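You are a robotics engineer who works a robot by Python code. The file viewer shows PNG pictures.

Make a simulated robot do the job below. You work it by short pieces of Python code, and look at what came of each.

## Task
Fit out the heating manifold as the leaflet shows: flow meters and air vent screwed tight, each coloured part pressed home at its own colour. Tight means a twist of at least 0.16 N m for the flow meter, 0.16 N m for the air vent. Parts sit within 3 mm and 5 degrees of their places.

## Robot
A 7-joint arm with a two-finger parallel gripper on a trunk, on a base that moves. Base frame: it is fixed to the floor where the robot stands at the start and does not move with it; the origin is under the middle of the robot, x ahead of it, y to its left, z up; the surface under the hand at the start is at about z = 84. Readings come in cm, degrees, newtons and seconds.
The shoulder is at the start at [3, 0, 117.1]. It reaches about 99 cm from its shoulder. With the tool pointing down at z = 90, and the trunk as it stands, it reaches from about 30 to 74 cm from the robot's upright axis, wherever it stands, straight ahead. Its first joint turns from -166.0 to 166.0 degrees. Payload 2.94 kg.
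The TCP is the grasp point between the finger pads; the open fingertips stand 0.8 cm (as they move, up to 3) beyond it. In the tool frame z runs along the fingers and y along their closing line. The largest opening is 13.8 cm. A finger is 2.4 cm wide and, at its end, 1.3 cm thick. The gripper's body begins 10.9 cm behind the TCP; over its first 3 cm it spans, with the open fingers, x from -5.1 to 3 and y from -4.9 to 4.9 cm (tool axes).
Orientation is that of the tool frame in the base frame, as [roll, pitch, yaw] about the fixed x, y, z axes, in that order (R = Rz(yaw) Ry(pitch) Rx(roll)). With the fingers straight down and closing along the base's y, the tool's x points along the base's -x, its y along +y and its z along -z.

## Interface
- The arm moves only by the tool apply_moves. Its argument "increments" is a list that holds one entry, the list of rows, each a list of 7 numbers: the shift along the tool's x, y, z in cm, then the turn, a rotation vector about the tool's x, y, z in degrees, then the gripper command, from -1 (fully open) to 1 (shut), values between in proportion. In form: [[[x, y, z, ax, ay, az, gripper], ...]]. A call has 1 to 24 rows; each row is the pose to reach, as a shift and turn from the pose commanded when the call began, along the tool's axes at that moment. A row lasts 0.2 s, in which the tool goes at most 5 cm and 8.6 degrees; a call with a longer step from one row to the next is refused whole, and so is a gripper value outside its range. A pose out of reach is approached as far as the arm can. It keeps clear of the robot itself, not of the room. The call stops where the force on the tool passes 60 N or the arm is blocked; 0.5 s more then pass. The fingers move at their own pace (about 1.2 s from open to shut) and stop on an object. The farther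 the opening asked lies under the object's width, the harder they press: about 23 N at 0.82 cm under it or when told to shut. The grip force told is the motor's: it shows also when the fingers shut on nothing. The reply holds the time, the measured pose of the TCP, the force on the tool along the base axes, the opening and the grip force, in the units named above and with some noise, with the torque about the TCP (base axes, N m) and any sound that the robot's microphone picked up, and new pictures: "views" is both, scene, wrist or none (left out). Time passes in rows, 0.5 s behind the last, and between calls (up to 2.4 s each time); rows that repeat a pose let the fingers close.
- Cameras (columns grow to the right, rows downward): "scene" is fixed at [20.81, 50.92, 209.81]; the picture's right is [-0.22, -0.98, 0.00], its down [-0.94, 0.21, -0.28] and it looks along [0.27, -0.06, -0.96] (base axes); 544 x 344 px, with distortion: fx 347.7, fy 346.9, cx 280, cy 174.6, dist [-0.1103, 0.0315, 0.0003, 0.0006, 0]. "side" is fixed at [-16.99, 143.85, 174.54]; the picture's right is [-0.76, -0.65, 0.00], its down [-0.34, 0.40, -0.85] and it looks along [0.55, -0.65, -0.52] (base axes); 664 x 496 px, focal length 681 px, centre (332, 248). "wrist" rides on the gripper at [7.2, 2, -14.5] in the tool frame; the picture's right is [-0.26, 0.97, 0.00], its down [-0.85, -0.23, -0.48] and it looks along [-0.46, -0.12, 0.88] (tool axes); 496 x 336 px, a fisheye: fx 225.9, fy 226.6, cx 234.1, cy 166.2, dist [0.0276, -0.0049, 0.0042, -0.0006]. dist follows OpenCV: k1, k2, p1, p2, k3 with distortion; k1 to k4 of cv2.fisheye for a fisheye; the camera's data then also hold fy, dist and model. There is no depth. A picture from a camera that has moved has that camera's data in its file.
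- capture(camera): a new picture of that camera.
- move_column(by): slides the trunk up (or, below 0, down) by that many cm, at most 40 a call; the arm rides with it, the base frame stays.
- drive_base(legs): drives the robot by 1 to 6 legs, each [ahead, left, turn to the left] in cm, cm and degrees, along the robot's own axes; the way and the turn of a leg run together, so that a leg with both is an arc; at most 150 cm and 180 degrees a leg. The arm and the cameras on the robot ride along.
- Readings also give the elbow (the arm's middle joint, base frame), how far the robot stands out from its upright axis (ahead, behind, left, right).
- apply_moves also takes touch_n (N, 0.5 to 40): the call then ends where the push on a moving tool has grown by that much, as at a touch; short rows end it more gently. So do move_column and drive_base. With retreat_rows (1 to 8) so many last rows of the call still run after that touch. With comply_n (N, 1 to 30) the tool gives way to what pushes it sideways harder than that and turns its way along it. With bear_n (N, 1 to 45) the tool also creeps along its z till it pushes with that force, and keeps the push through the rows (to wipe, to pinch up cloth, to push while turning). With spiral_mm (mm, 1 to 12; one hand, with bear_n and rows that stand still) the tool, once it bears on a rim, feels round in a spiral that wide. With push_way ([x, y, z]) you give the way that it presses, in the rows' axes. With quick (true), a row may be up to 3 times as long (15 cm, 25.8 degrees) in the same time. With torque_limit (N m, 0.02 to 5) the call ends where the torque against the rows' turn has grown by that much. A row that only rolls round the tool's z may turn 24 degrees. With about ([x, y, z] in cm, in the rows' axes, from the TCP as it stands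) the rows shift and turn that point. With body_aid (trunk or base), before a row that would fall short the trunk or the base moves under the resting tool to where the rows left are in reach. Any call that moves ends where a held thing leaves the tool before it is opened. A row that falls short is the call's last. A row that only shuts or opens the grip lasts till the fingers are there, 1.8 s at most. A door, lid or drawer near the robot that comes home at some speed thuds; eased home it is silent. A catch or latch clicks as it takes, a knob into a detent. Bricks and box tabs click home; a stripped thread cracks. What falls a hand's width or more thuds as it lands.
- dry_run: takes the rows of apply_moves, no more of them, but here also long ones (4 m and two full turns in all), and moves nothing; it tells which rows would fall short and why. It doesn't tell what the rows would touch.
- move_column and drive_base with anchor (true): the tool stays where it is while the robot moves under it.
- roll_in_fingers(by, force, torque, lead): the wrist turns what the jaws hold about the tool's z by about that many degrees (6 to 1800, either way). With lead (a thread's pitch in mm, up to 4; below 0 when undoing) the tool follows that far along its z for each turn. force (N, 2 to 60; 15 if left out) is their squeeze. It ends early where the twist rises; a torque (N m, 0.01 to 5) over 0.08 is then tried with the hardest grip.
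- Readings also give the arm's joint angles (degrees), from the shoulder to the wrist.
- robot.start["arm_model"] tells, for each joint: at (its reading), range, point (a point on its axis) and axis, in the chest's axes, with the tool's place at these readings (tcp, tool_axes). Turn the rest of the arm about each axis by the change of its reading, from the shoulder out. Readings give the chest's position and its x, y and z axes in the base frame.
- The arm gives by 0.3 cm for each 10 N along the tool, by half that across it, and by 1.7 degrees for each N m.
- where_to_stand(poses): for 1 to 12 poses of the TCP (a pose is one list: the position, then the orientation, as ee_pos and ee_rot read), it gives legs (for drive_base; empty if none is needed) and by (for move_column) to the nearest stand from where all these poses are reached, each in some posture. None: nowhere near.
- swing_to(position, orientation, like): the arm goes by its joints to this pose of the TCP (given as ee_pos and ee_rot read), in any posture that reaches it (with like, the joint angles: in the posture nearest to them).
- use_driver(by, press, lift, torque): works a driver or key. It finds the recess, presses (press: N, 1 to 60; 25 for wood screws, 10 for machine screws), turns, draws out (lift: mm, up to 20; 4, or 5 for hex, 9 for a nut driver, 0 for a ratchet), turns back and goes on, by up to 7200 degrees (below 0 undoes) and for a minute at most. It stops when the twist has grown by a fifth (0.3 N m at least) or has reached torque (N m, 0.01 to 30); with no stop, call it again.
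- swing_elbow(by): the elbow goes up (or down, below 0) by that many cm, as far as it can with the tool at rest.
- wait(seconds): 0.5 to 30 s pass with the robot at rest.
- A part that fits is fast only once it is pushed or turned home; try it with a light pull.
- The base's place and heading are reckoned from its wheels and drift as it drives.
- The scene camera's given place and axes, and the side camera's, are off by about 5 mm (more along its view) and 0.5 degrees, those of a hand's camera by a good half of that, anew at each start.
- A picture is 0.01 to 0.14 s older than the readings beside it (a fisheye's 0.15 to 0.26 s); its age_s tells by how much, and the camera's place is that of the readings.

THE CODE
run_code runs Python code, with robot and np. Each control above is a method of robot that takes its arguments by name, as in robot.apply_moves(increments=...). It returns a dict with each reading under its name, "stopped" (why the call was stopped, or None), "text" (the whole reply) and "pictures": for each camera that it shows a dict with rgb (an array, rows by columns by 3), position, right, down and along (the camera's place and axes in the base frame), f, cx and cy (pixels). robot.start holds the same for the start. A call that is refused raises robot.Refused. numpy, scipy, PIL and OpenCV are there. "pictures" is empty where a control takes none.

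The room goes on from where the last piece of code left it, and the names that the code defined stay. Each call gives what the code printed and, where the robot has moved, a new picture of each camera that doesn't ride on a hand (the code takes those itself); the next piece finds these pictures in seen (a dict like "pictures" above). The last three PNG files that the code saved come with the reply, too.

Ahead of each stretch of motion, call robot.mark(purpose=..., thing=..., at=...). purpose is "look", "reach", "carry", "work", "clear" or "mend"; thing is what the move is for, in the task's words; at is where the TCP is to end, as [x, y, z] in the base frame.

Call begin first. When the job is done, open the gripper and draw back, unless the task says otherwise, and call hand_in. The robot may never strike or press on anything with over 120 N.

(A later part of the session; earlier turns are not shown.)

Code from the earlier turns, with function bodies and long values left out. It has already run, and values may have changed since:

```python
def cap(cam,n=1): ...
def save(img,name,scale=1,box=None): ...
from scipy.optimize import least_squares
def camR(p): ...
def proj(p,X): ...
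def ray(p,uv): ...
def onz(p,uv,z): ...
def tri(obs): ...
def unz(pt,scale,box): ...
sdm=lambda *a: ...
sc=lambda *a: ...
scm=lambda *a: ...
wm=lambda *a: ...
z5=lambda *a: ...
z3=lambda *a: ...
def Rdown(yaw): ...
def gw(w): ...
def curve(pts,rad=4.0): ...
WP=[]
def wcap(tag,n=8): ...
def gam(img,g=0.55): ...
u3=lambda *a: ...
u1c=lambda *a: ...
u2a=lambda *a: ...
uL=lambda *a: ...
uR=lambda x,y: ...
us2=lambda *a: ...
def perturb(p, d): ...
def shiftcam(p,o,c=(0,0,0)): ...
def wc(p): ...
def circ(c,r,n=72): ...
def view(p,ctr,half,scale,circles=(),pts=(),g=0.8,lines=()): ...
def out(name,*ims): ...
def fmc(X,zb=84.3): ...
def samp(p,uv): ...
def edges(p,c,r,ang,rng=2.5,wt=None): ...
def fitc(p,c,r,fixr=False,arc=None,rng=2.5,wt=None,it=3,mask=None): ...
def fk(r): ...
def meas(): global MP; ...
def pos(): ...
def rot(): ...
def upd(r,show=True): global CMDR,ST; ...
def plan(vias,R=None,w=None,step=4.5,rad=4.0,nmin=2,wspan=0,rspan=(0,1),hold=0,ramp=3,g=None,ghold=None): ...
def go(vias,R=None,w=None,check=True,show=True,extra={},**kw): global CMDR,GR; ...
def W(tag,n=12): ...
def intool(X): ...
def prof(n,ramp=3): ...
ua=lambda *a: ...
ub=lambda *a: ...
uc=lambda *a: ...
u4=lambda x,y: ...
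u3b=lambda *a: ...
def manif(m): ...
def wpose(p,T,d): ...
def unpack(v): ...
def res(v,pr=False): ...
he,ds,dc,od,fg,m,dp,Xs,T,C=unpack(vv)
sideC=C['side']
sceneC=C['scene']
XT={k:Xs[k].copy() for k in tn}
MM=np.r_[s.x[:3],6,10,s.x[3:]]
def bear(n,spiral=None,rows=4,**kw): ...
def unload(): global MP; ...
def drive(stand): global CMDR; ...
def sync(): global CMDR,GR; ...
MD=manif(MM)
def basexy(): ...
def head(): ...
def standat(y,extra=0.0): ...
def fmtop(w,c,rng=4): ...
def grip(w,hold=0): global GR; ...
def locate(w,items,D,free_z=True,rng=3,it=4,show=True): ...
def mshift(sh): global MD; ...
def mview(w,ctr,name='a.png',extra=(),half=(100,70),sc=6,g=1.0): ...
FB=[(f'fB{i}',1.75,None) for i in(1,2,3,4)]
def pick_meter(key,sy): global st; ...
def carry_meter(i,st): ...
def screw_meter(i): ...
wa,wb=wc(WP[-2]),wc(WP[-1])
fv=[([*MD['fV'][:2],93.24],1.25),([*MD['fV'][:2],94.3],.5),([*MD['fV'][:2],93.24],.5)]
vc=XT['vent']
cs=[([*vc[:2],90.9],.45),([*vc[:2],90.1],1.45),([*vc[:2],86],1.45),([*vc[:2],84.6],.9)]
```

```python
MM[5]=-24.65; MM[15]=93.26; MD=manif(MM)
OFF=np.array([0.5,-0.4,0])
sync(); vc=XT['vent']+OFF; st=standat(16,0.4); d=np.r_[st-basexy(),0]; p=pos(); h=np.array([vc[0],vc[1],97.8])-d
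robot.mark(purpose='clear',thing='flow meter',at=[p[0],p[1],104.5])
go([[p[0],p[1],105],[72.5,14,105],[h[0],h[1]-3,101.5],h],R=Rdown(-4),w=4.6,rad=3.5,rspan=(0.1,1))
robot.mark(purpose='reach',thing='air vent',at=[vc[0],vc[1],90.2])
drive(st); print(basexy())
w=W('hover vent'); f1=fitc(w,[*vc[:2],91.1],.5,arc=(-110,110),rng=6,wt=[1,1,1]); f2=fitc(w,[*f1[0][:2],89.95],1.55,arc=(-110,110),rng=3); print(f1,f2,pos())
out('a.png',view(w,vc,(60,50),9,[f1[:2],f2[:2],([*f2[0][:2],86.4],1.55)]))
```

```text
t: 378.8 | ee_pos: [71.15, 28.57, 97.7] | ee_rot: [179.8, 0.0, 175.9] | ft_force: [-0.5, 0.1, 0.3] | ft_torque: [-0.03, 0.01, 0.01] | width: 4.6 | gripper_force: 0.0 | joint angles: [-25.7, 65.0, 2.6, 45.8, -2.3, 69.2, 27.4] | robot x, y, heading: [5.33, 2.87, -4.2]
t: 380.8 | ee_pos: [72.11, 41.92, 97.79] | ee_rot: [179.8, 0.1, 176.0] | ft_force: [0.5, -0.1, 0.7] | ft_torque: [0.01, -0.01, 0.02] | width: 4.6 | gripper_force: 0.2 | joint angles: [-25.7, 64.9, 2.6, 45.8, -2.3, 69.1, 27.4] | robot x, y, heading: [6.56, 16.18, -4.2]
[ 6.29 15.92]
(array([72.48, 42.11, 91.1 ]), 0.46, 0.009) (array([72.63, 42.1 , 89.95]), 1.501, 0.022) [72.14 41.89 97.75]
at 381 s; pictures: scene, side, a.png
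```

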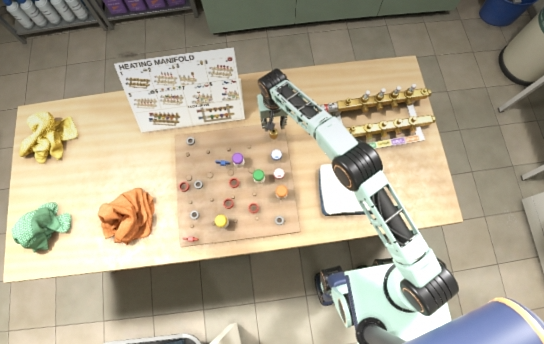

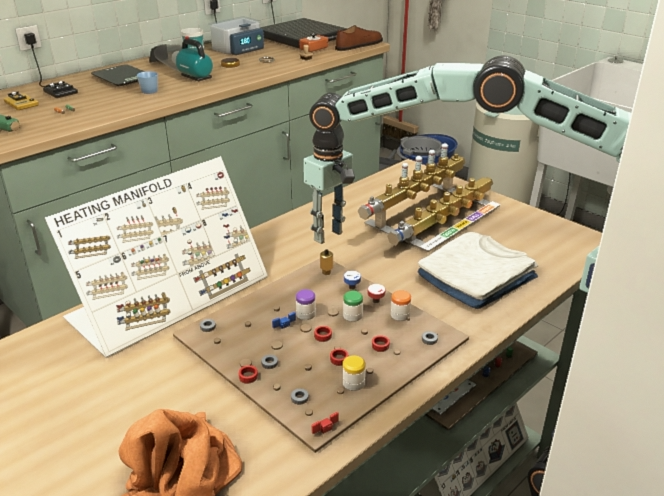

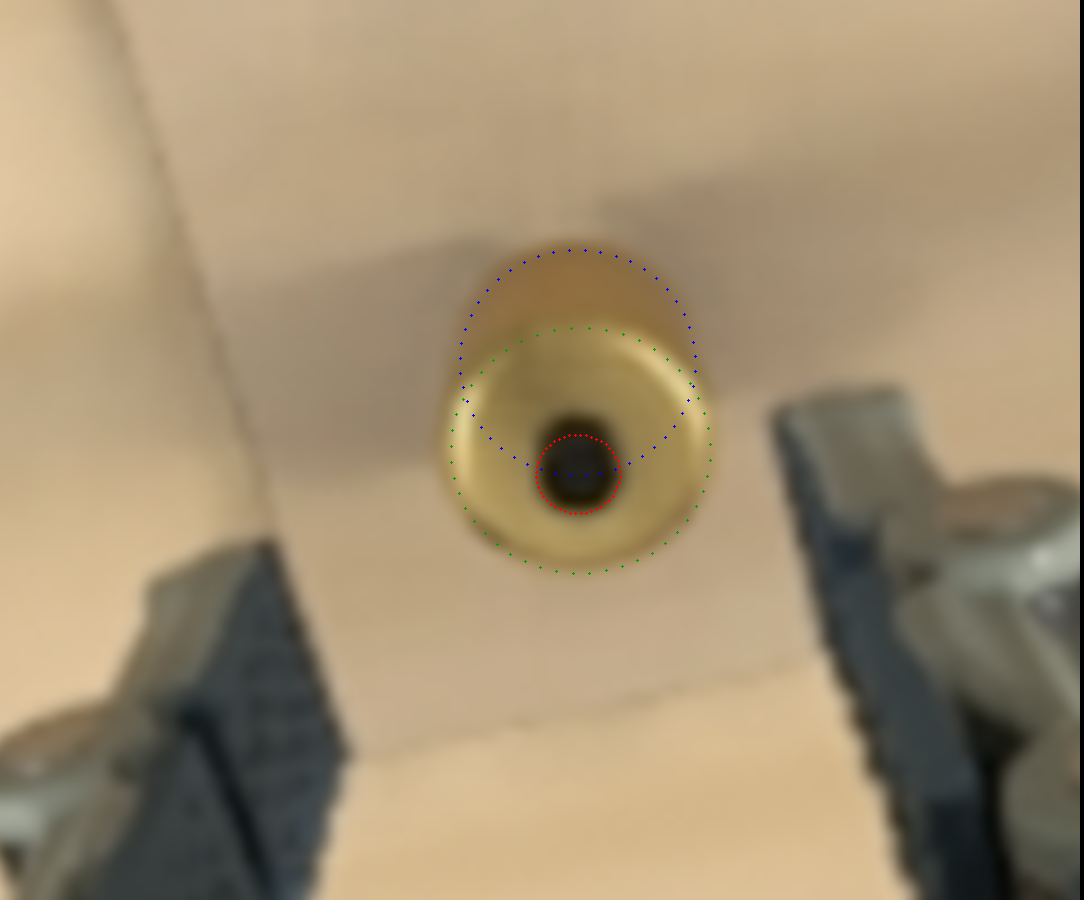

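```python
c=np.array([72.52,42.1])
go([[*c,95],[*c,90.1]],R=Rdown(-4),step=2,rad=2)
w=W('at vent'); f1=fitc(w,[*c,91.1],.46,arc=(-110,110),rng=5,wt=[1,1,1]); f2=fitc(w,[*f1[0][:2],89.95],1.55,arc=(-60,60),rng=3,fixr=True); print(f1,f2,intool(f1[0]),intool(f2[0]))
out('a.png',view(w,pos(),(60,55),9,[f1[:2],([*pos()[:2],89.95],1.55),([*pos()[:2],86.4],1.55)]))
```

```text
t: 382.8 | ee_pos: [72.63, 42.17, 90.15] | ee_rot: [179.8, 0.1, 176.0] | ft_force: [0.4, 0.4, 0.0] | ft_torque: [0.01, -0.05, 0.01] | width: 4.6 | gripper_force: 0.1 | joint angles: [-25.9, 72.8, 2.4, 42.8, -2.3, 64.2, 27.4] | robot x, y, heading: [6.56, 16.21, -4.2]
(array([72.63, 42.05, 91.1 ]), 0.482, 0.006) (array([72.7 , 42.01, 89.95]), 1.55, 0.016) [-0.08 -0.06 -0.95] [-0.14 -0.09  0.2 ]
at 383 s; pictures: scene, side, a.png
```

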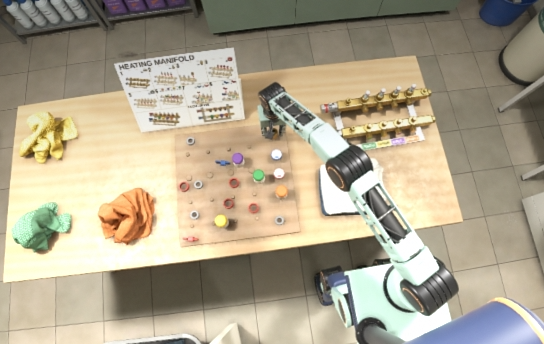

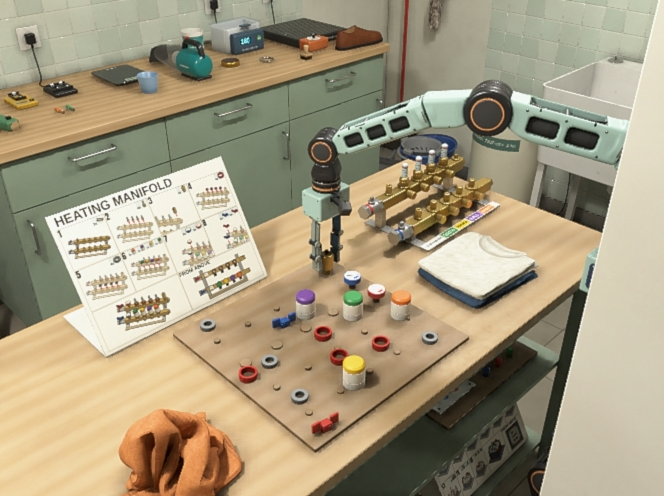

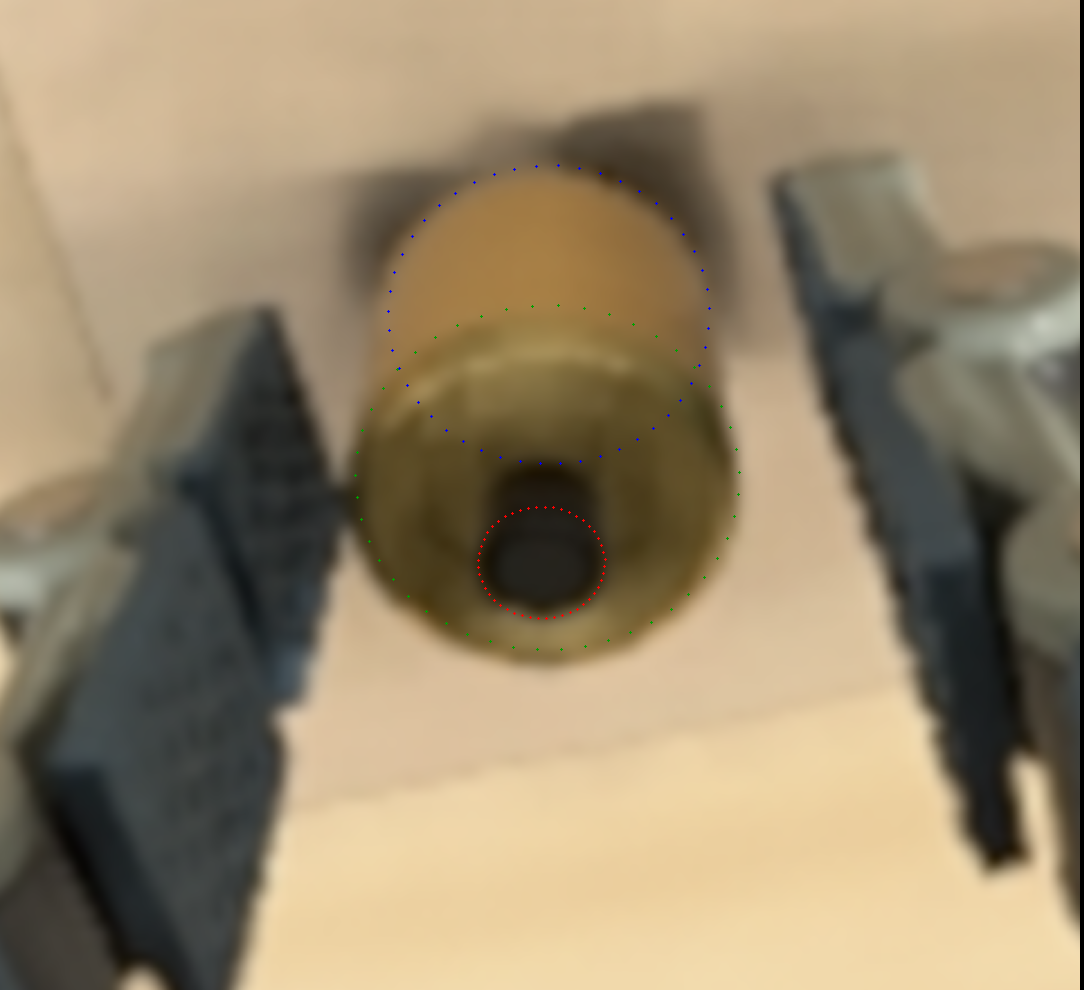

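```python
grip(2.0)
w=W('grip vent'); f1=fitc(w,[*pos()[:2],91.1],.46,arc=(-110,110),rng=5,wt=[1,1,1]); print(f1,intool(f1[0]))
tg=MD['fV']; st=np.array([5.6,2.0]); d=np.r_[st-basexy(),0]; p=pos(); h=np.array([72.3,-17.5,107.5])-d
robot.mark(purpose='carry',thing='air vent',at=[tg[0],tg[1],99.3])
go([[p[0],p[1],101],[p[0],p[1]-15,107.5],h],R=Rdown(-4),rad=7)
drive(st); print(basexy(),head())
w=W('hover sV'); sh=locate(w,FB+[('fV',1.25,None)],MD,rng=5); mshift(sh)
f1=fitc(w,pos()+[0,0,.95],.46,arc=(-110,110),rng=5,wt=[1,1,1]); print(f1,intool(f1[0]))
mview(w,MD['fV']+[-3,5,0],extra=[(MD['fV'],1.25),([*MD['fV'][:2],94.3],.55)])
print(robot.dry_run(increments=[plan([[*MD['fV'][:2],101]],R=Rdown(-4))[0]])['text'])
```

```text
t: 383.6 | ee_pos: [72.63, 42.16, 90.14] | ee_rot: [179.8, 0.1, 176.0] | ft_force: [0.3, 0.0, -0.2] | mean force: [0.06, -0.2, -0.27] | ft_torque: [0.01, 0.0, -0.03] | width: 3.2 | gripper_force: 22.5 | joint angles: [-25.9, 72.8, 2.4, 42.9, -2.3, 64.2, 27.4] | robot x, y, heading: [6.56, 16.21, -4.2]
(array([72.61, 42.14, 91.1 ]), 0.446, 0.008) [-0.05  0.05 -0.96]
t: 387.2 | ee_pos: [72.93, -3.62, 107.29] | ee_rot: [179.8, 0.0, 176.0] | ft_force: [-0.3, 0.3, -1.4] | ft_torque: [0.01, 0.03, -0.01] | width: 3.2 | gripper_force: 22.9 | joint angles: [13.2, 55.7, 1.0, 48.1, -0.6, 76.3, -12.7] | robot x, y, heading: [6.56, 16.21, -4.2]
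t: 389.3 | ee_pos: [72.11, -17.34, 107.27] | ee_rot: [179.9, 0.0, 176.0] | ft_force: [-0.8, 0.2, -0.4] | ft_torque: [0.01, 0.03, -0.02] | width: 3.2 | gripper_force: 22.8 | joint angles: [13.3, 55.7, 1.0, 48.1, -0.6, 76.2, -12.7] | robot x, y, heading: [5.14, 2.49, -4.1]
[5.59 2.16] -4.111743258459004
shift [-0.11 -0.09 -0.05] dr 0.018 n 232 med 0.036
(array([ 72.22, -17.27, 108.21]), 0.467, 0.007) [-0.03  0.06 -0.95]
every row is in reach
at 389 s; pictures: scene, side, a.png
```

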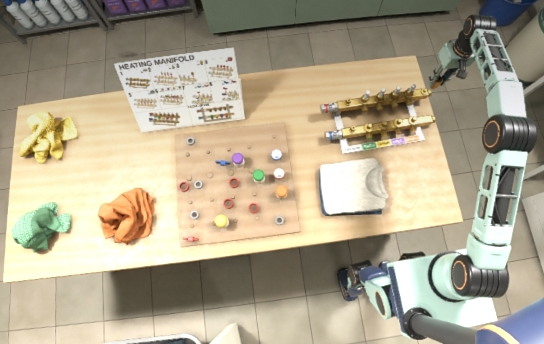

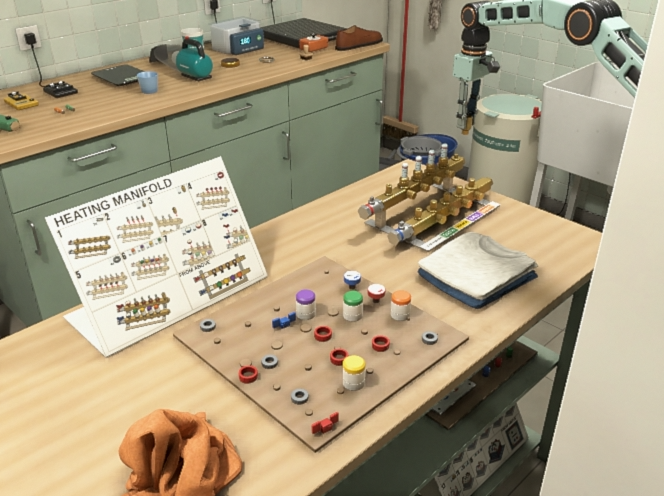

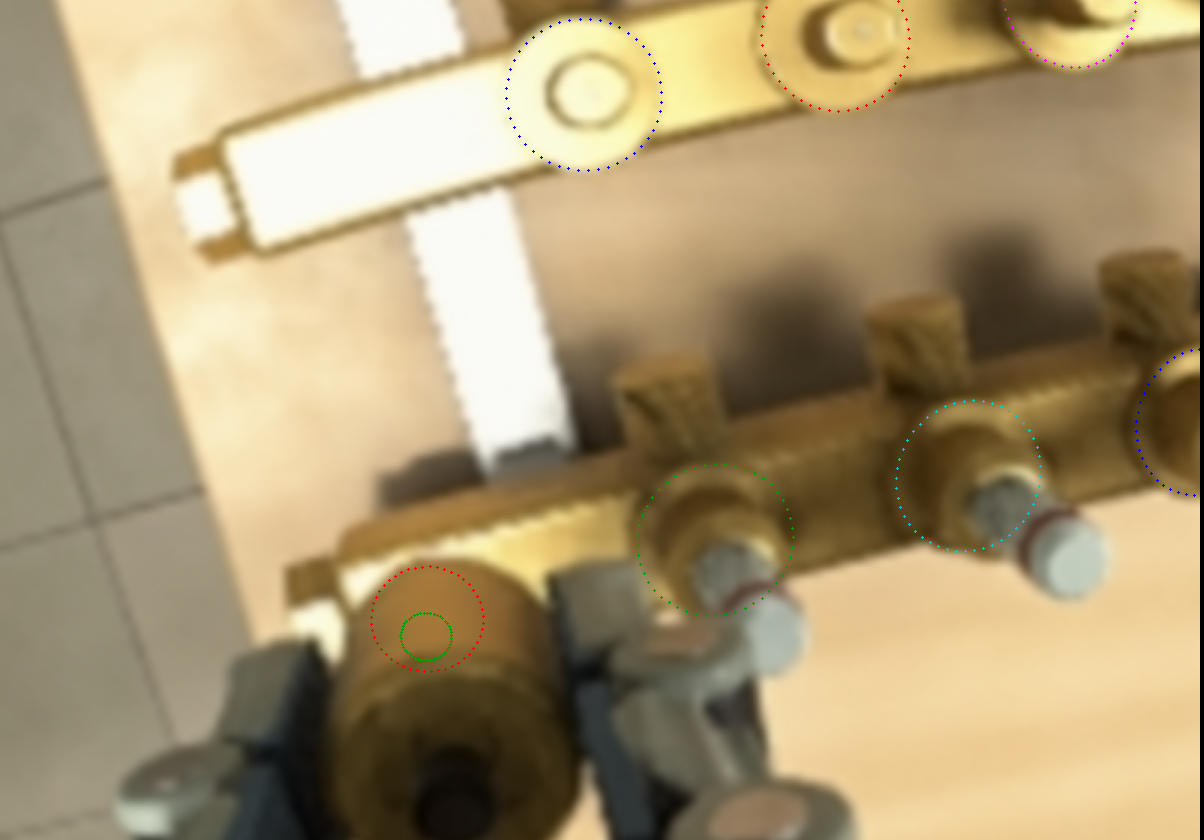

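```python
manif0=manif
def manif(m):
    D=manif0(m)
    for i in range(1,5): D[f'tR{i}']=np.r_[D[f'fR{i}'][:2],99.3]
    return D
MD=manif(MM); tg=MD['fV']
go([[tg[0],tg[1],104],[tg[0],tg[1],100.8]],R=Rdown(-4),step=2,rad=2)
w=W('above sV'); sh=locate(w,FB[2:]+[('fR4',1.75,(100,260)),('fR3',1.75,(100,260))],MD); print(pos(),MD['fV']+sh)
print(fmtop(w,MD['tR4']),MD['tR4']+sh,fmtop(w,MD['tR3']),MD['tR3']+sh)
mshift(sh); mview(w,MD['fV']+[-3,4,0],extra=[(MD['fV'],1.25),(MD['tR4'],.78),(MD['tR3'],.78)])
```

```text
t: 391.1 | ee_pos: [74.98, -18.76, 100.79] | ee_rot: [179.9, -0.1, 176.0] | ft_force: [0.0, -0.8, -0.7] | ft_torque: [0.03, 0.02, 0.0] | width: 3.2 | gripper_force: 22.9 | joint angles: [13.7, 68.4, 1.0, 33.9, -0.7, 77.8, -13.3] | robot x, y, heading: [5.14, 2.46, -4.1]
shift [-0.12  0.07 -0.04] dr 0.01 n 112 med 0.02
[ 74.96 -18.85 100.79] [ 74.94 -18.86  93.22]
(array([ 75.14, -12.25,  99.3 ]), 0.778, 0.009) [ 75.25 -12.21  99.26] (array([75.47, -6.32, 99.3 ]), 0.762, 0.02) [75.53 -6.22 99.26]
at 391 s; pictures: scene, side, a.png
```

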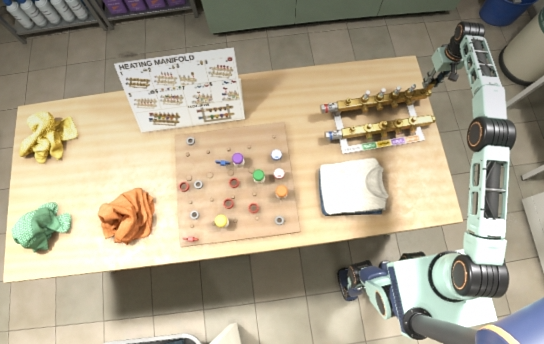

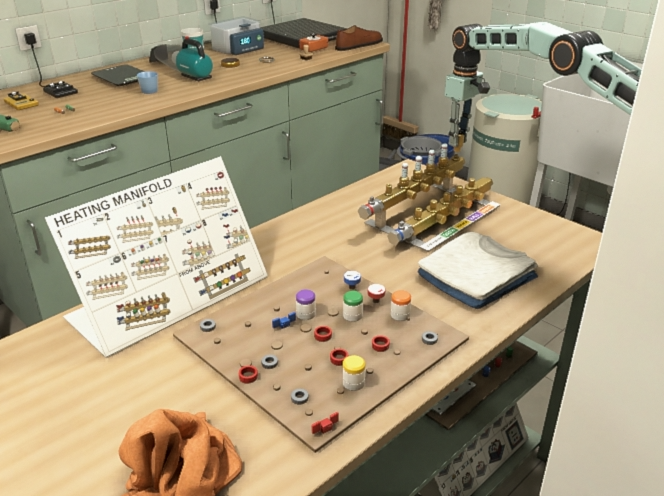

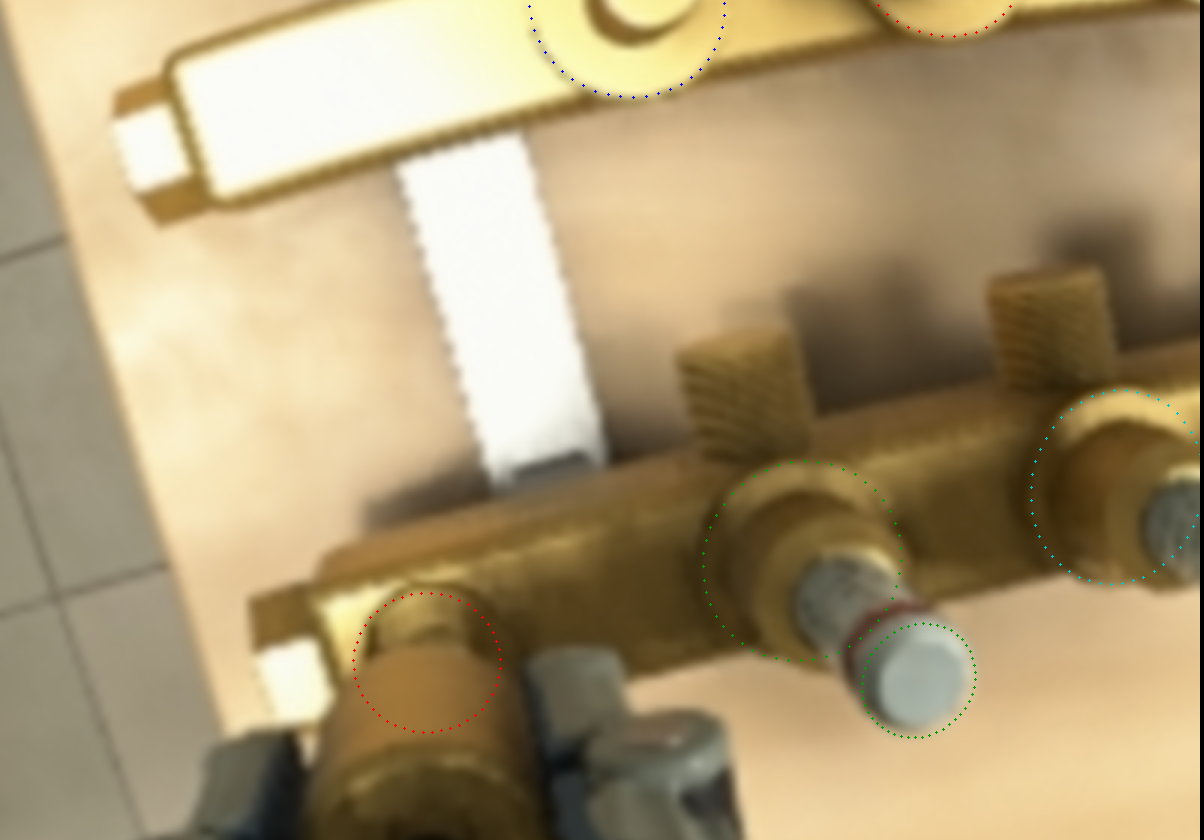

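```python
tg=MD['fV']+[-0.04,-0.03,0]
r=go([[tg[0],tg[1],100.4],[tg[0],tg[1],98.85]],R=Rdown(-4),step=0.3,rad=0.2,extra=dict(touch_n=3)); print(pos())
w=W('on sV'); f1=fitc(w,pos()+[0,0,.95],.46,arc=(-110,110),rng=5,wt=[1,1,1]); print(f1,intool(f1[0]))
sd=perturb(cap('side',12),ds)
out('a.png',view(w,tg,(45,45),8,[(tg,1.25)]),view(sd,tg+[-0.4,0,3],(22,26),14))
```

```text
t: 393.1 | ee_pos: [74.94, -18.8, 99.72] | ee_rot: [179.9, 0.0, 176.0] | ft_force: [0.2, 0.5, -0.7] | ft_torque: [0.01, 0.01, 0.0] | width: 3.2 | gripper_force: 23.1 | joint angles: [13.7, 68.9, 1.0, 34.7, -0.7, 76.3, -13.4] | robot x, y, heading: [5.14, 2.46, -4.1] | stopped in row 7: the force on the tool changed by as much as was asked; the commanded pose now lies on the row's line, as far along as the tool got
[ 74.94 -18.85  99.72]
(array([ 74.98, -18.82, 100.67]), 0.442, 0.007) [-0.05  0.03 -0.95]
at 393 s; pictures: scene, side, a.png
```

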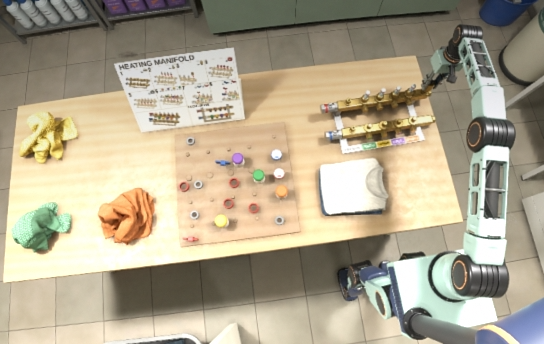

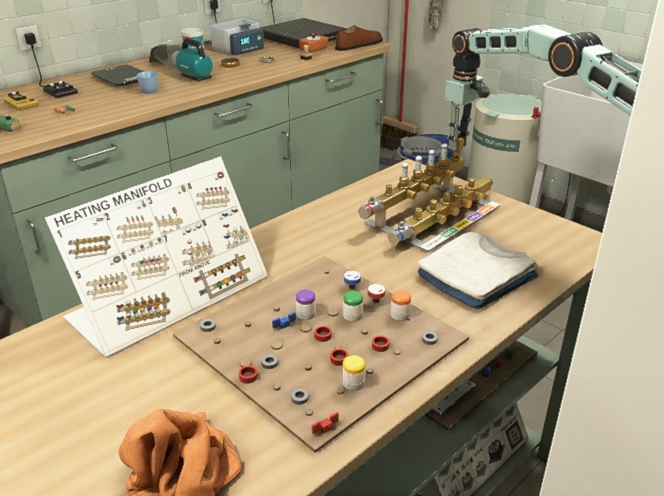

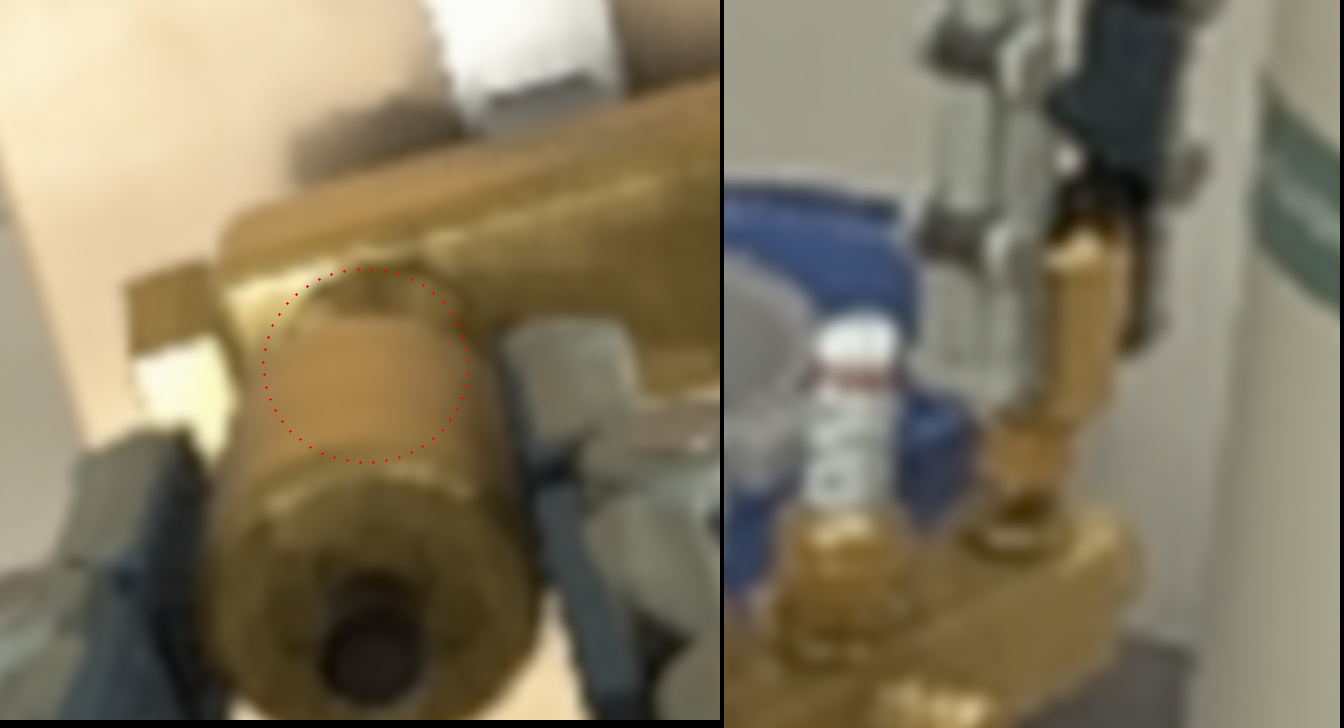

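```python
print(fitc(w,tg+[0,0.15,0],1.25,arc=(125,235),fixr=True,rng=2,wt=[-1,-1,-1]),fmtop(w,MD['tR4']))
p=pos()
r=go([[p[0]+0.0,p[1]+0.2,99.72],[p[0]+0.0,p[1]+0.2,98.85]],R=Rdown(-4),step=0.2,rad=0.05,extra=dict(touch_n=4)); print(pos())
w=W('on sV'); f1=fitc(w,pos()+[0,0,.95],.46,arc=(-110,110),rng=5,wt=[1,1,1]); print(f1,intool(f1[0]))
sd=perturb(cap('side',12),ds)
out('a.png',view(w,tg,(45,45),8,[(tg,1.25)]),view(sd,tg+[-0.4,0,3],(22,26),14))
```

```text
(array([ 75.08, -18.62,  93.26]), 1.25, 0.01) (array([ 75.26, -12.13,  99.3 ]), 0.791, 0.008)
t: 395.4 | ee_pos: [74.98, -18.75, 99.08] | ee_rot: [179.9, 0.0, 176.0] | ft_force: [-1.1, 0.1, 0.7] | ft_torque: [0.04, -0.04, -0.02] | width: 3.2 | gripper_force: 22.7 | joint angles: [13.6, 69.1, 1.0, 35.4, -0.7, 75.5, -13.2] | robot x, y, heading: [5.14, 2.46, -4.1] | stopped in row 9: the force on the tool changed by as much as was asked; the commanded pose now lies on the row's line, as far along as the tool got
[ 74.98 -18.79  99.05]
(array([ 75.  , -18.77, 100.  ]), 0.466, 0.008) [-0.02  0.03 -0.95]
at 395 s; pictures: scene, side, a.png
```

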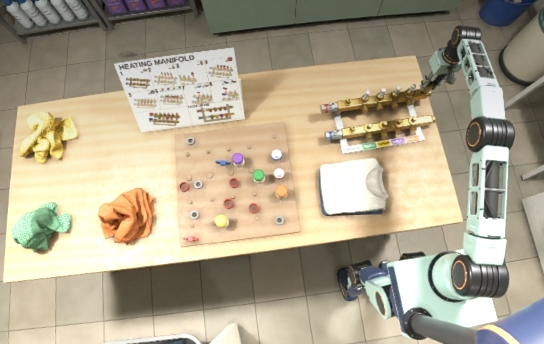

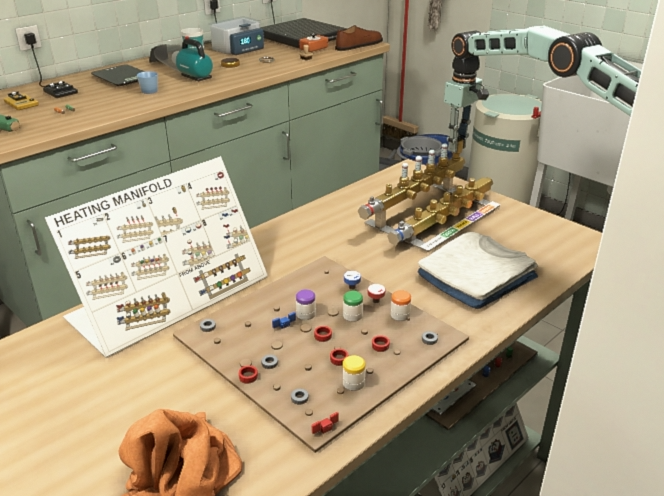

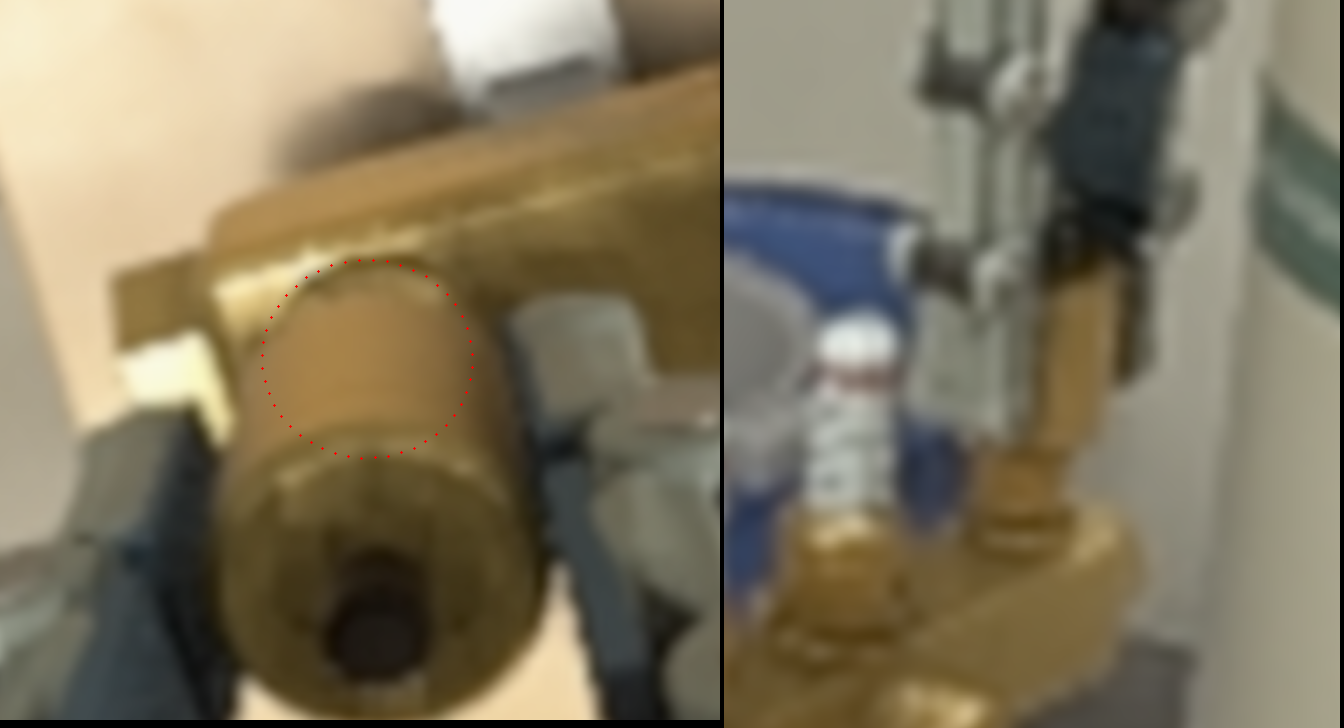

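```python
robot.mark(purpose='work',thing='air vent',at=[74.98,-18.78,98.65])
r=upd(robot.roll_in_fingers(by=1440,force=15,torque=0.24,lead=1.4))
w=W('vent rolled')
for z in(99.5,99.7,100): 
    f1=fitc(w,[*pos()[:2],z],.46,arc=(-110,110),rng=5,wt=[1,1,1]); print(f1,intool(f1[0]))
sd=perturb(cap('side',12),ds)
out('a.png',view(w,tg,(45,45),8,[(tg,1.25)]),view(sd,tg+[-0.4,0,3],(22,26),14))
```

```text
t: 459.5 | ee_pos: [74.92, -18.77, 98.75] | ee_rot: [179.2, -0.4, 59.5] | ft_force: [0.1, -0.1, -0.5] | mean force: [0.15, -0.09, 0.02] | ft_torque: [-0.01, -0.01, 0.0] | width: 4.76 | gripper_force: 0.1 | joint angles: [8.2, 68.2, -15.5, 39.0, 15.2, 73.2, 98.1] | robot x, y, heading: [5.14, 2.46, -4.1] | fingers rolled: 1070.0 | strokes: 8 | stopped: the twist at the wrist rose to the torque asked for
(array([ 74.93, -18.71,  99.5 ]), 0.469, 0.007) [-0.09  0.05 -0.81]
(array([ 75.01, -18.63,  99.7 ]), 0.463, 0.008) [ 0.02  0.08 -1.01]
(array([ 75.12, -18.52, 100.  ]), 0.453, 0.008) [ 0.17  0.12 -1.31]
at 460 s; pictures: scene, side, a.png
```

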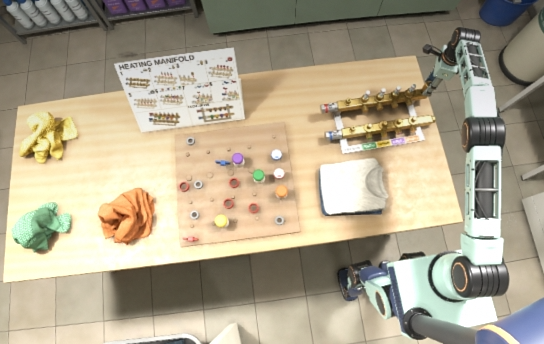

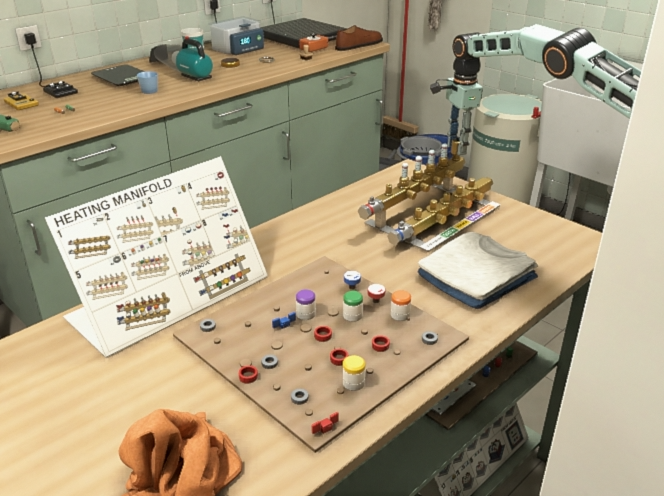

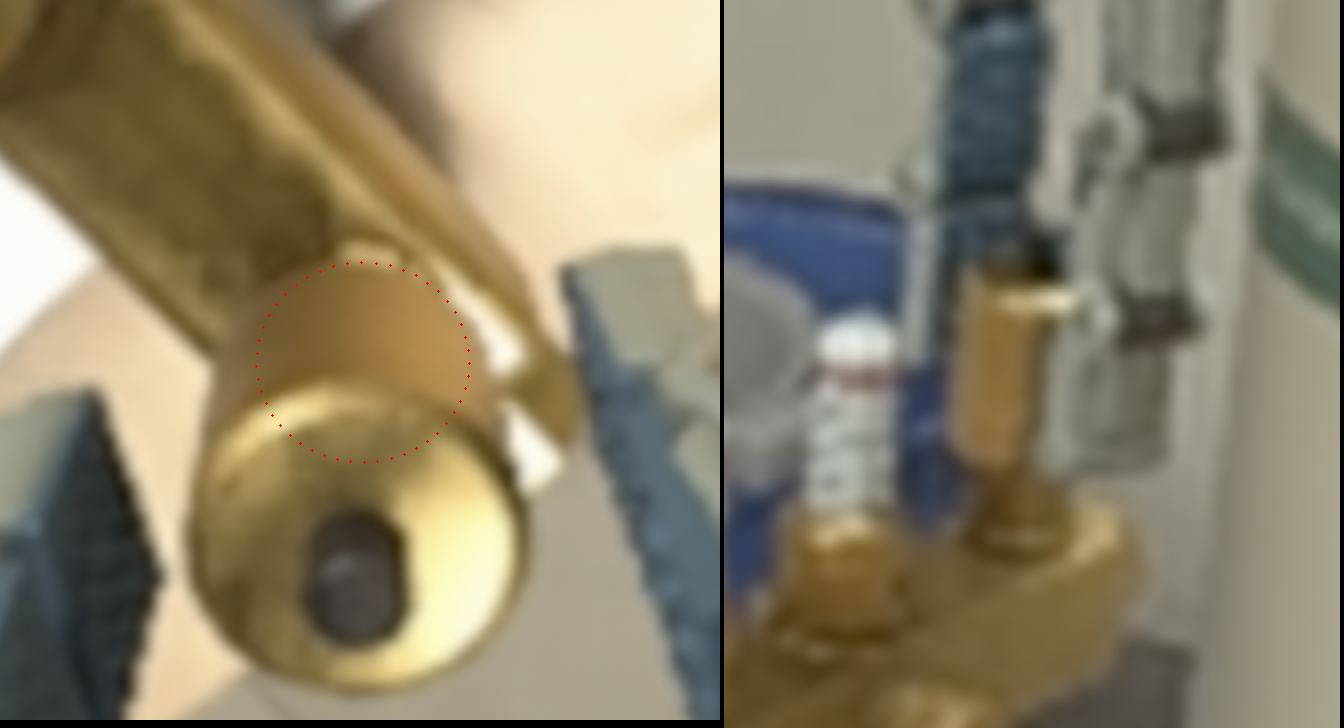

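```python
OFF=np.array([0.45,-0.25,0])
sync(); c=XT['r4']+OFF; p=pos()
robot.mark(purpose='clear',thing='air vent',at=[p[0],p[1],104])
go([[p[0],p[1],104.5],[66,-5,105.5],[c[0]+2,c[1]-6,98],[c[0],c[1],94]],R=Rdown(-4),w=5.2,rad=3.5,rspan=(0.06,1),step=4.9,wspan=0.15)
robot.mark(purpose='reach',thing='red ring',at=[c[0],c[1],87.9])
w=W('hover r4'); f1=fitc(w,c,1.87,arc=(-100,100),rng=6,wt=[0,1,1]); f2=fitc(w,f1[0],1.4,arc=(110,250),rng=2); print(f1,f2,pos())
out('a.png',view(w,c,(60,50),9,[f1[:2],f2[:2],([*f1[0][:2],84.65],1.87)]))
```

```text
t: 464.3 | ee_pos: [46.11, 55.2, 94.22] | ee_rot: [179.8, -0.1, 175.7] | ft_force: [-0.2, 0.7, -0.4] | ft_torque: [0.01, -0.06, 0.02] | width: 5.16 | gripper_force: 0.0 | joint angles: [-54.0, 61.6, 9.8, 59.6, -9.8, 59.5, 63.9] | robot x, y, heading: [5.14, 2.46, -4.1]
(array([46.22, 55.41, 86.06]), 1.672, 0.035) (array([46.49, 55.52, 86.06]), 1.443, 0.002) [46.05 55.17 94.22]
at 464 s; pictures: scene, side, a.png
```

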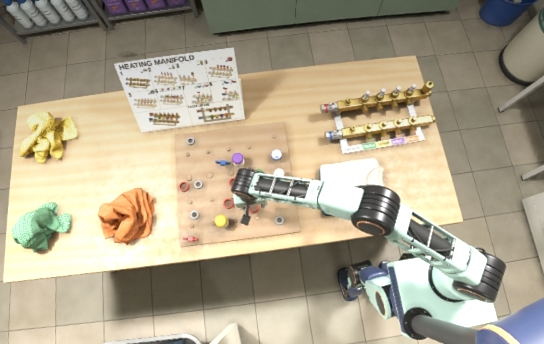

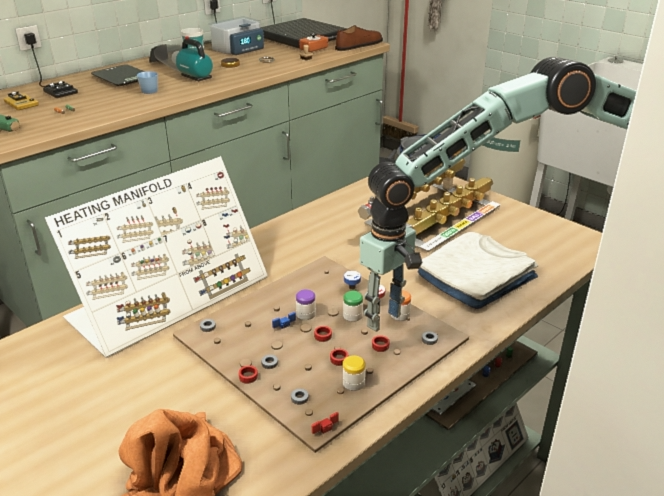

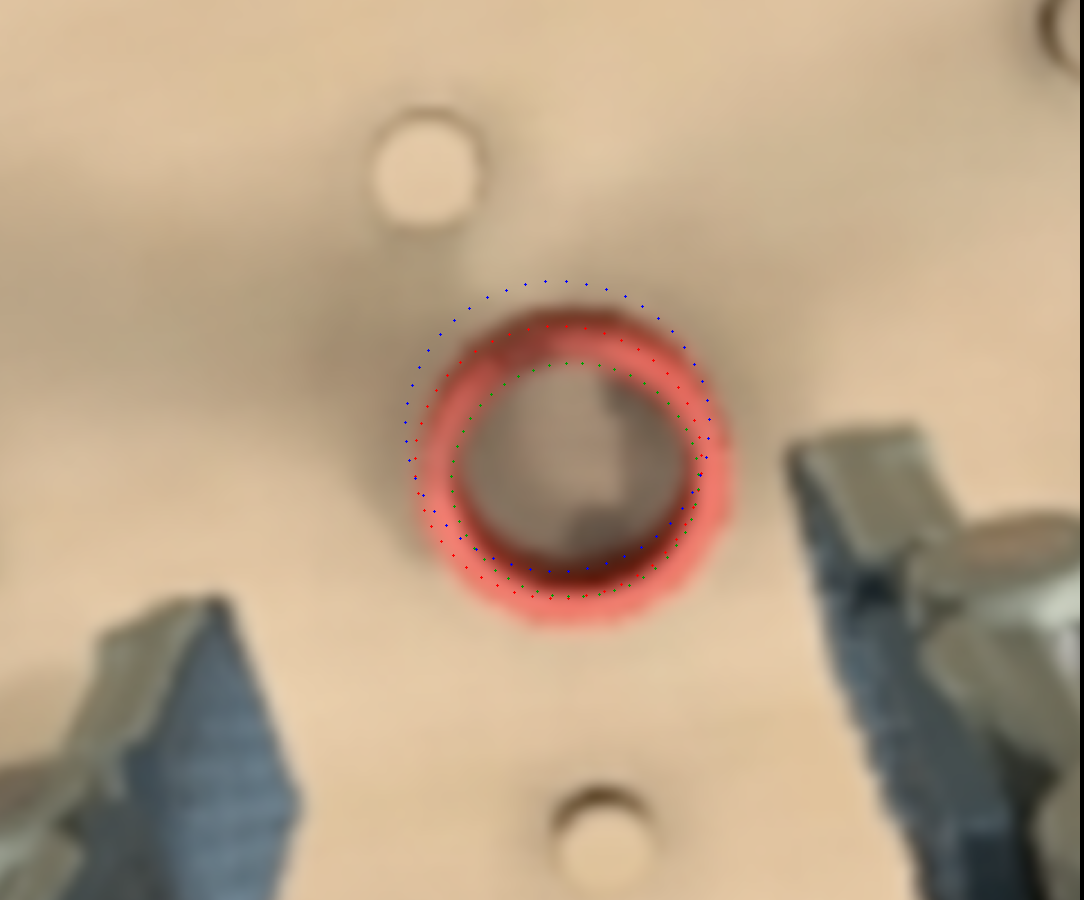

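```python
def fitring(w,c,ro,ri,wo,wi,rng=4,oarc=(-95,95),iarc=(100,260)):
    c=np.array(c,float); sc=1.0
    for i in range(4):
        a0=np.arctan2(*(c-w['position'])[1::-1]); R_=rng if i==0 else 1.5
        ang=lambda arc: np.concatenate([a0+np.radians(np.arange(lo,hi+.1,5)) for lo,hi in np.atleast_2d(arc)])
        qo,go_=edges(w,c,ro*sc,ang(oarc),R_,wo); qi,gi=edges(w,c,ri*sc,ang(iarc),R_,wi)
        Xo=np.atleast_2d(onz(w,qo,c[2]))[:,:2]; Xi=np.atleast_2d(onz(w,qi,c[2]))[:,:2]
        f=lambda v: np.r_[np.hypot(*(Xo-v[:2]).T)-ro*v[2],np.hypot(*(Xi-v[:2]).T)-ri*v[2]]
        s=least_squares(f,[*c[:2],sc],loss='cauchy',f_scale=0.03); c[:2]=s.x[:2]; sc=s.x[2]
    return c,round(float(sc),3),round(float(np.median(np.abs(s.fun))),3)
print(fitc(w,[46.49,55.52,86.06],1.87,arc=(-95,95),rng=3,wt=[-1,1,0]))
redfit=lambda w,c,**k: fitring(w,c,1.88,1.43,[-1,1,0],[1,-1,0],**k)
f=redfit(w,[46.49,55.52,86.06]); print(f); c=f[0]
go([[c[0],c[1],92],[c[0],c[1],88.0]],R=Rdown(-4),step=1.6,rad=1.5)
w=W('at r4'); f=redfit(w,c); print(f,intool(f[0]),pos())
sd=perturb(cap('side',12),ds)
out('a.png',view(w,c,(50,45),8,[(f[0],1.88*f[1]),(f[0],1.43*f[1]),([*f[0][:2],84.65],1.87)]),view(sd,XT['r4'],(24,24),14))
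```

```text
(array([46.48, 55.53, 86.06]), 1.831, 0.011)
(array([46.46, 55.53, 86.06]), 0.979, 0.011)
t: 466.1 | ee_pos: [46.38, 55.56, 88.06] | ee_rot: [179.9, -0.1, 175.6] | ft_force: [0.2, -0.3, -0.4] | ft_torque: [-0.05, 0.01, -0.05] | width: 5.16 | gripper_force: 0.3 | joint angles: [-54.6, 68.8, 9.1, 55.8, -10.0, 56.0, 63.7] | robot x, y, heading: [5.14, 2.46, -4.1]
(array([46.45, 55.43, 86.06]), 0.98, 0.01) [-0.05 -0.05  1.99] [46.41 55.48 88.05]
at 466 s; pictures: scene, side, a.png
```

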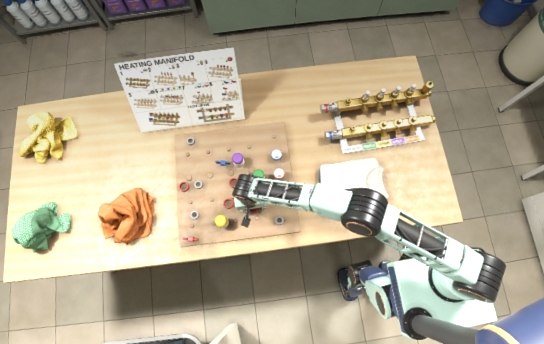

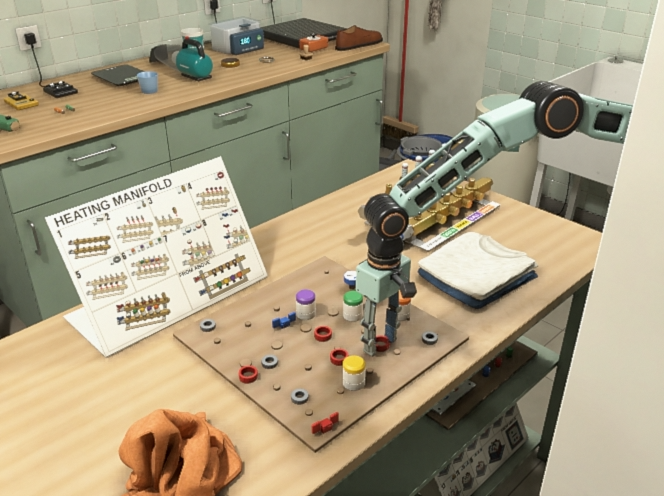

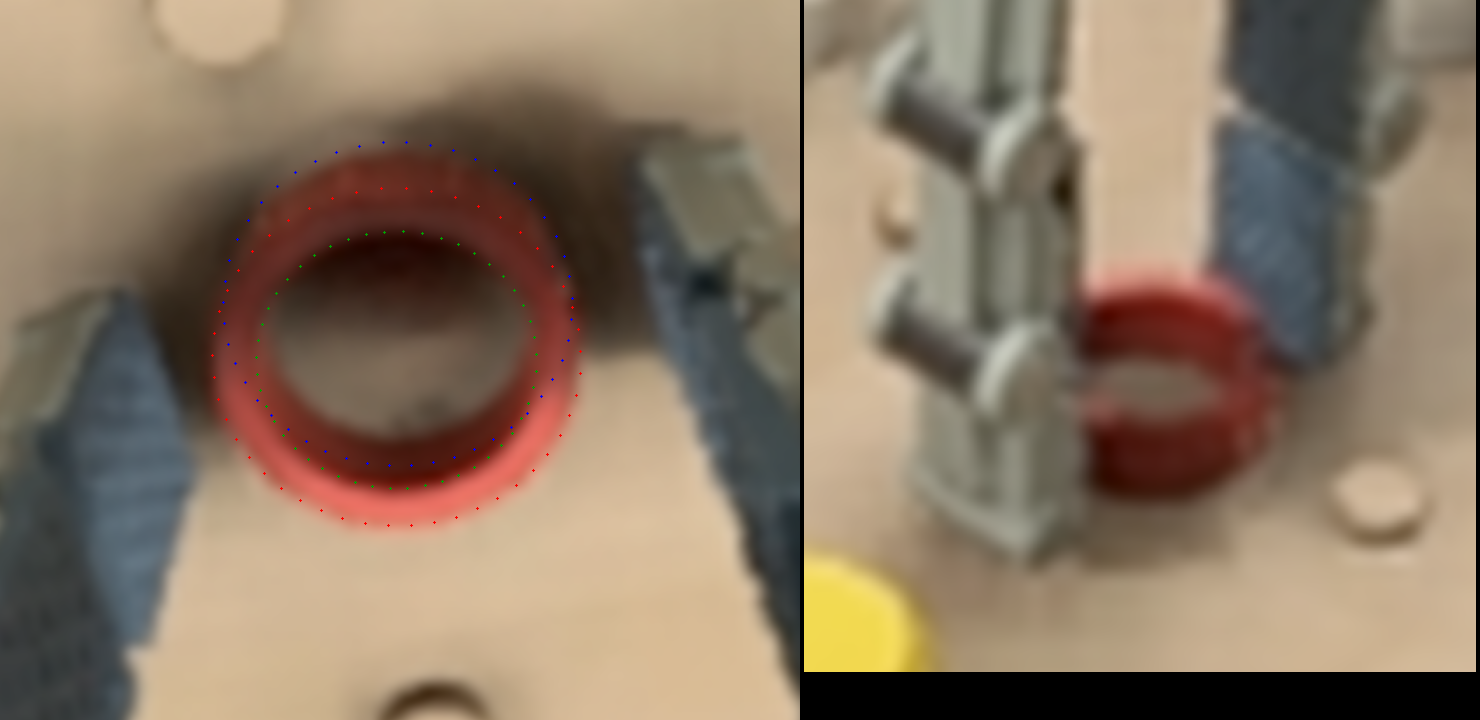

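```python
redfit=lambda w,c,**k: fitring(w,c,1.84,1.40,[-1,1,0],[1,-1,0],**k)
grip(2.5)
tg=MD['tR4']; p=pos()
robot.mark(purpose='carry',thing='red ring',at=[tg[0],tg[1],96.6])
go([[p[0],p[1],96],[p[0]+8,p[1]-22,104],[tg[0]-3,tg[1]+2,106],[tg[0],tg[1],105.6],[tg[0],tg[1],104.2]],R=Rdown(-4),rad=5,step=4.9)
w=W('ring over R4'); f=redfit(w,pos()-[0,0,2.0],oarc=(-60,60),iarc=(110,250)); print(f,intool(f[0]))
sh=locate(w,FB[1:]+[('fR4',1.75,(100,260)),('fR3',1.75,(100,260))],MD); print(pos(),MD['tR4']+sh,fmtop(w,MD['tR3']),MD['tR3']+sh)
mview(w,MD['fR4']+[-1,0,0],extra=[(MD['tR4'],.78),(MD['tR3'],.78),(f[0],1.84*f[1]),(f[0],1.4*f[1])])
```

```text
t: 466.9 | ee_pos: [46.38, 55.55, 88.08] | ee_rot: [180.0, -0.2, 176.1] | ft_force: [-0.1, 1.3, 0.5] | mean force: [-0.06, -0.02, 0.23] | ft_torque: [-0.02, 0.0, 0.0] | width: 3.47 | gripper_force: 20.5 | joint angles: [-54.6, 68.8, 9.2, 55.8, -10.1, 56.0, 63.4] | robot x, y, heading: [5.14, 2.46, -4.1]
t: 471.4 | ee_pos: [75.33, -12.45, 104.01] | ee_rot: [-179.8, -0.2, 176.1] | ft_force: [0.2, 0.0, -0.5] | ft_torque: [0.0, -0.03, -0.01] | width: 3.47 | gripper_force: 20.8 | joint angles: [10.9, 62.2, 8.5, 41.3, -7.9, 76.8, -5.3] | robot x, y, heading: [5.13, 2.46, -4.1]
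(array([ 75.25, -12.46, 101.92]), 0.985, 0.029) [-0.01 -0.05  2.  ]
shift [ 0.1  -0.08 -0.18] dr 0.013 n 172 med 0.029
[ 75.25 -12.4  103.92] [ 75.35 -12.3   99.12] (array([75.51, -6.4 , 99.3 ]), 0.776, 0.01) [75.63 -6.3  99.12]
at 471 s; pictures: scene, side, a.png
```

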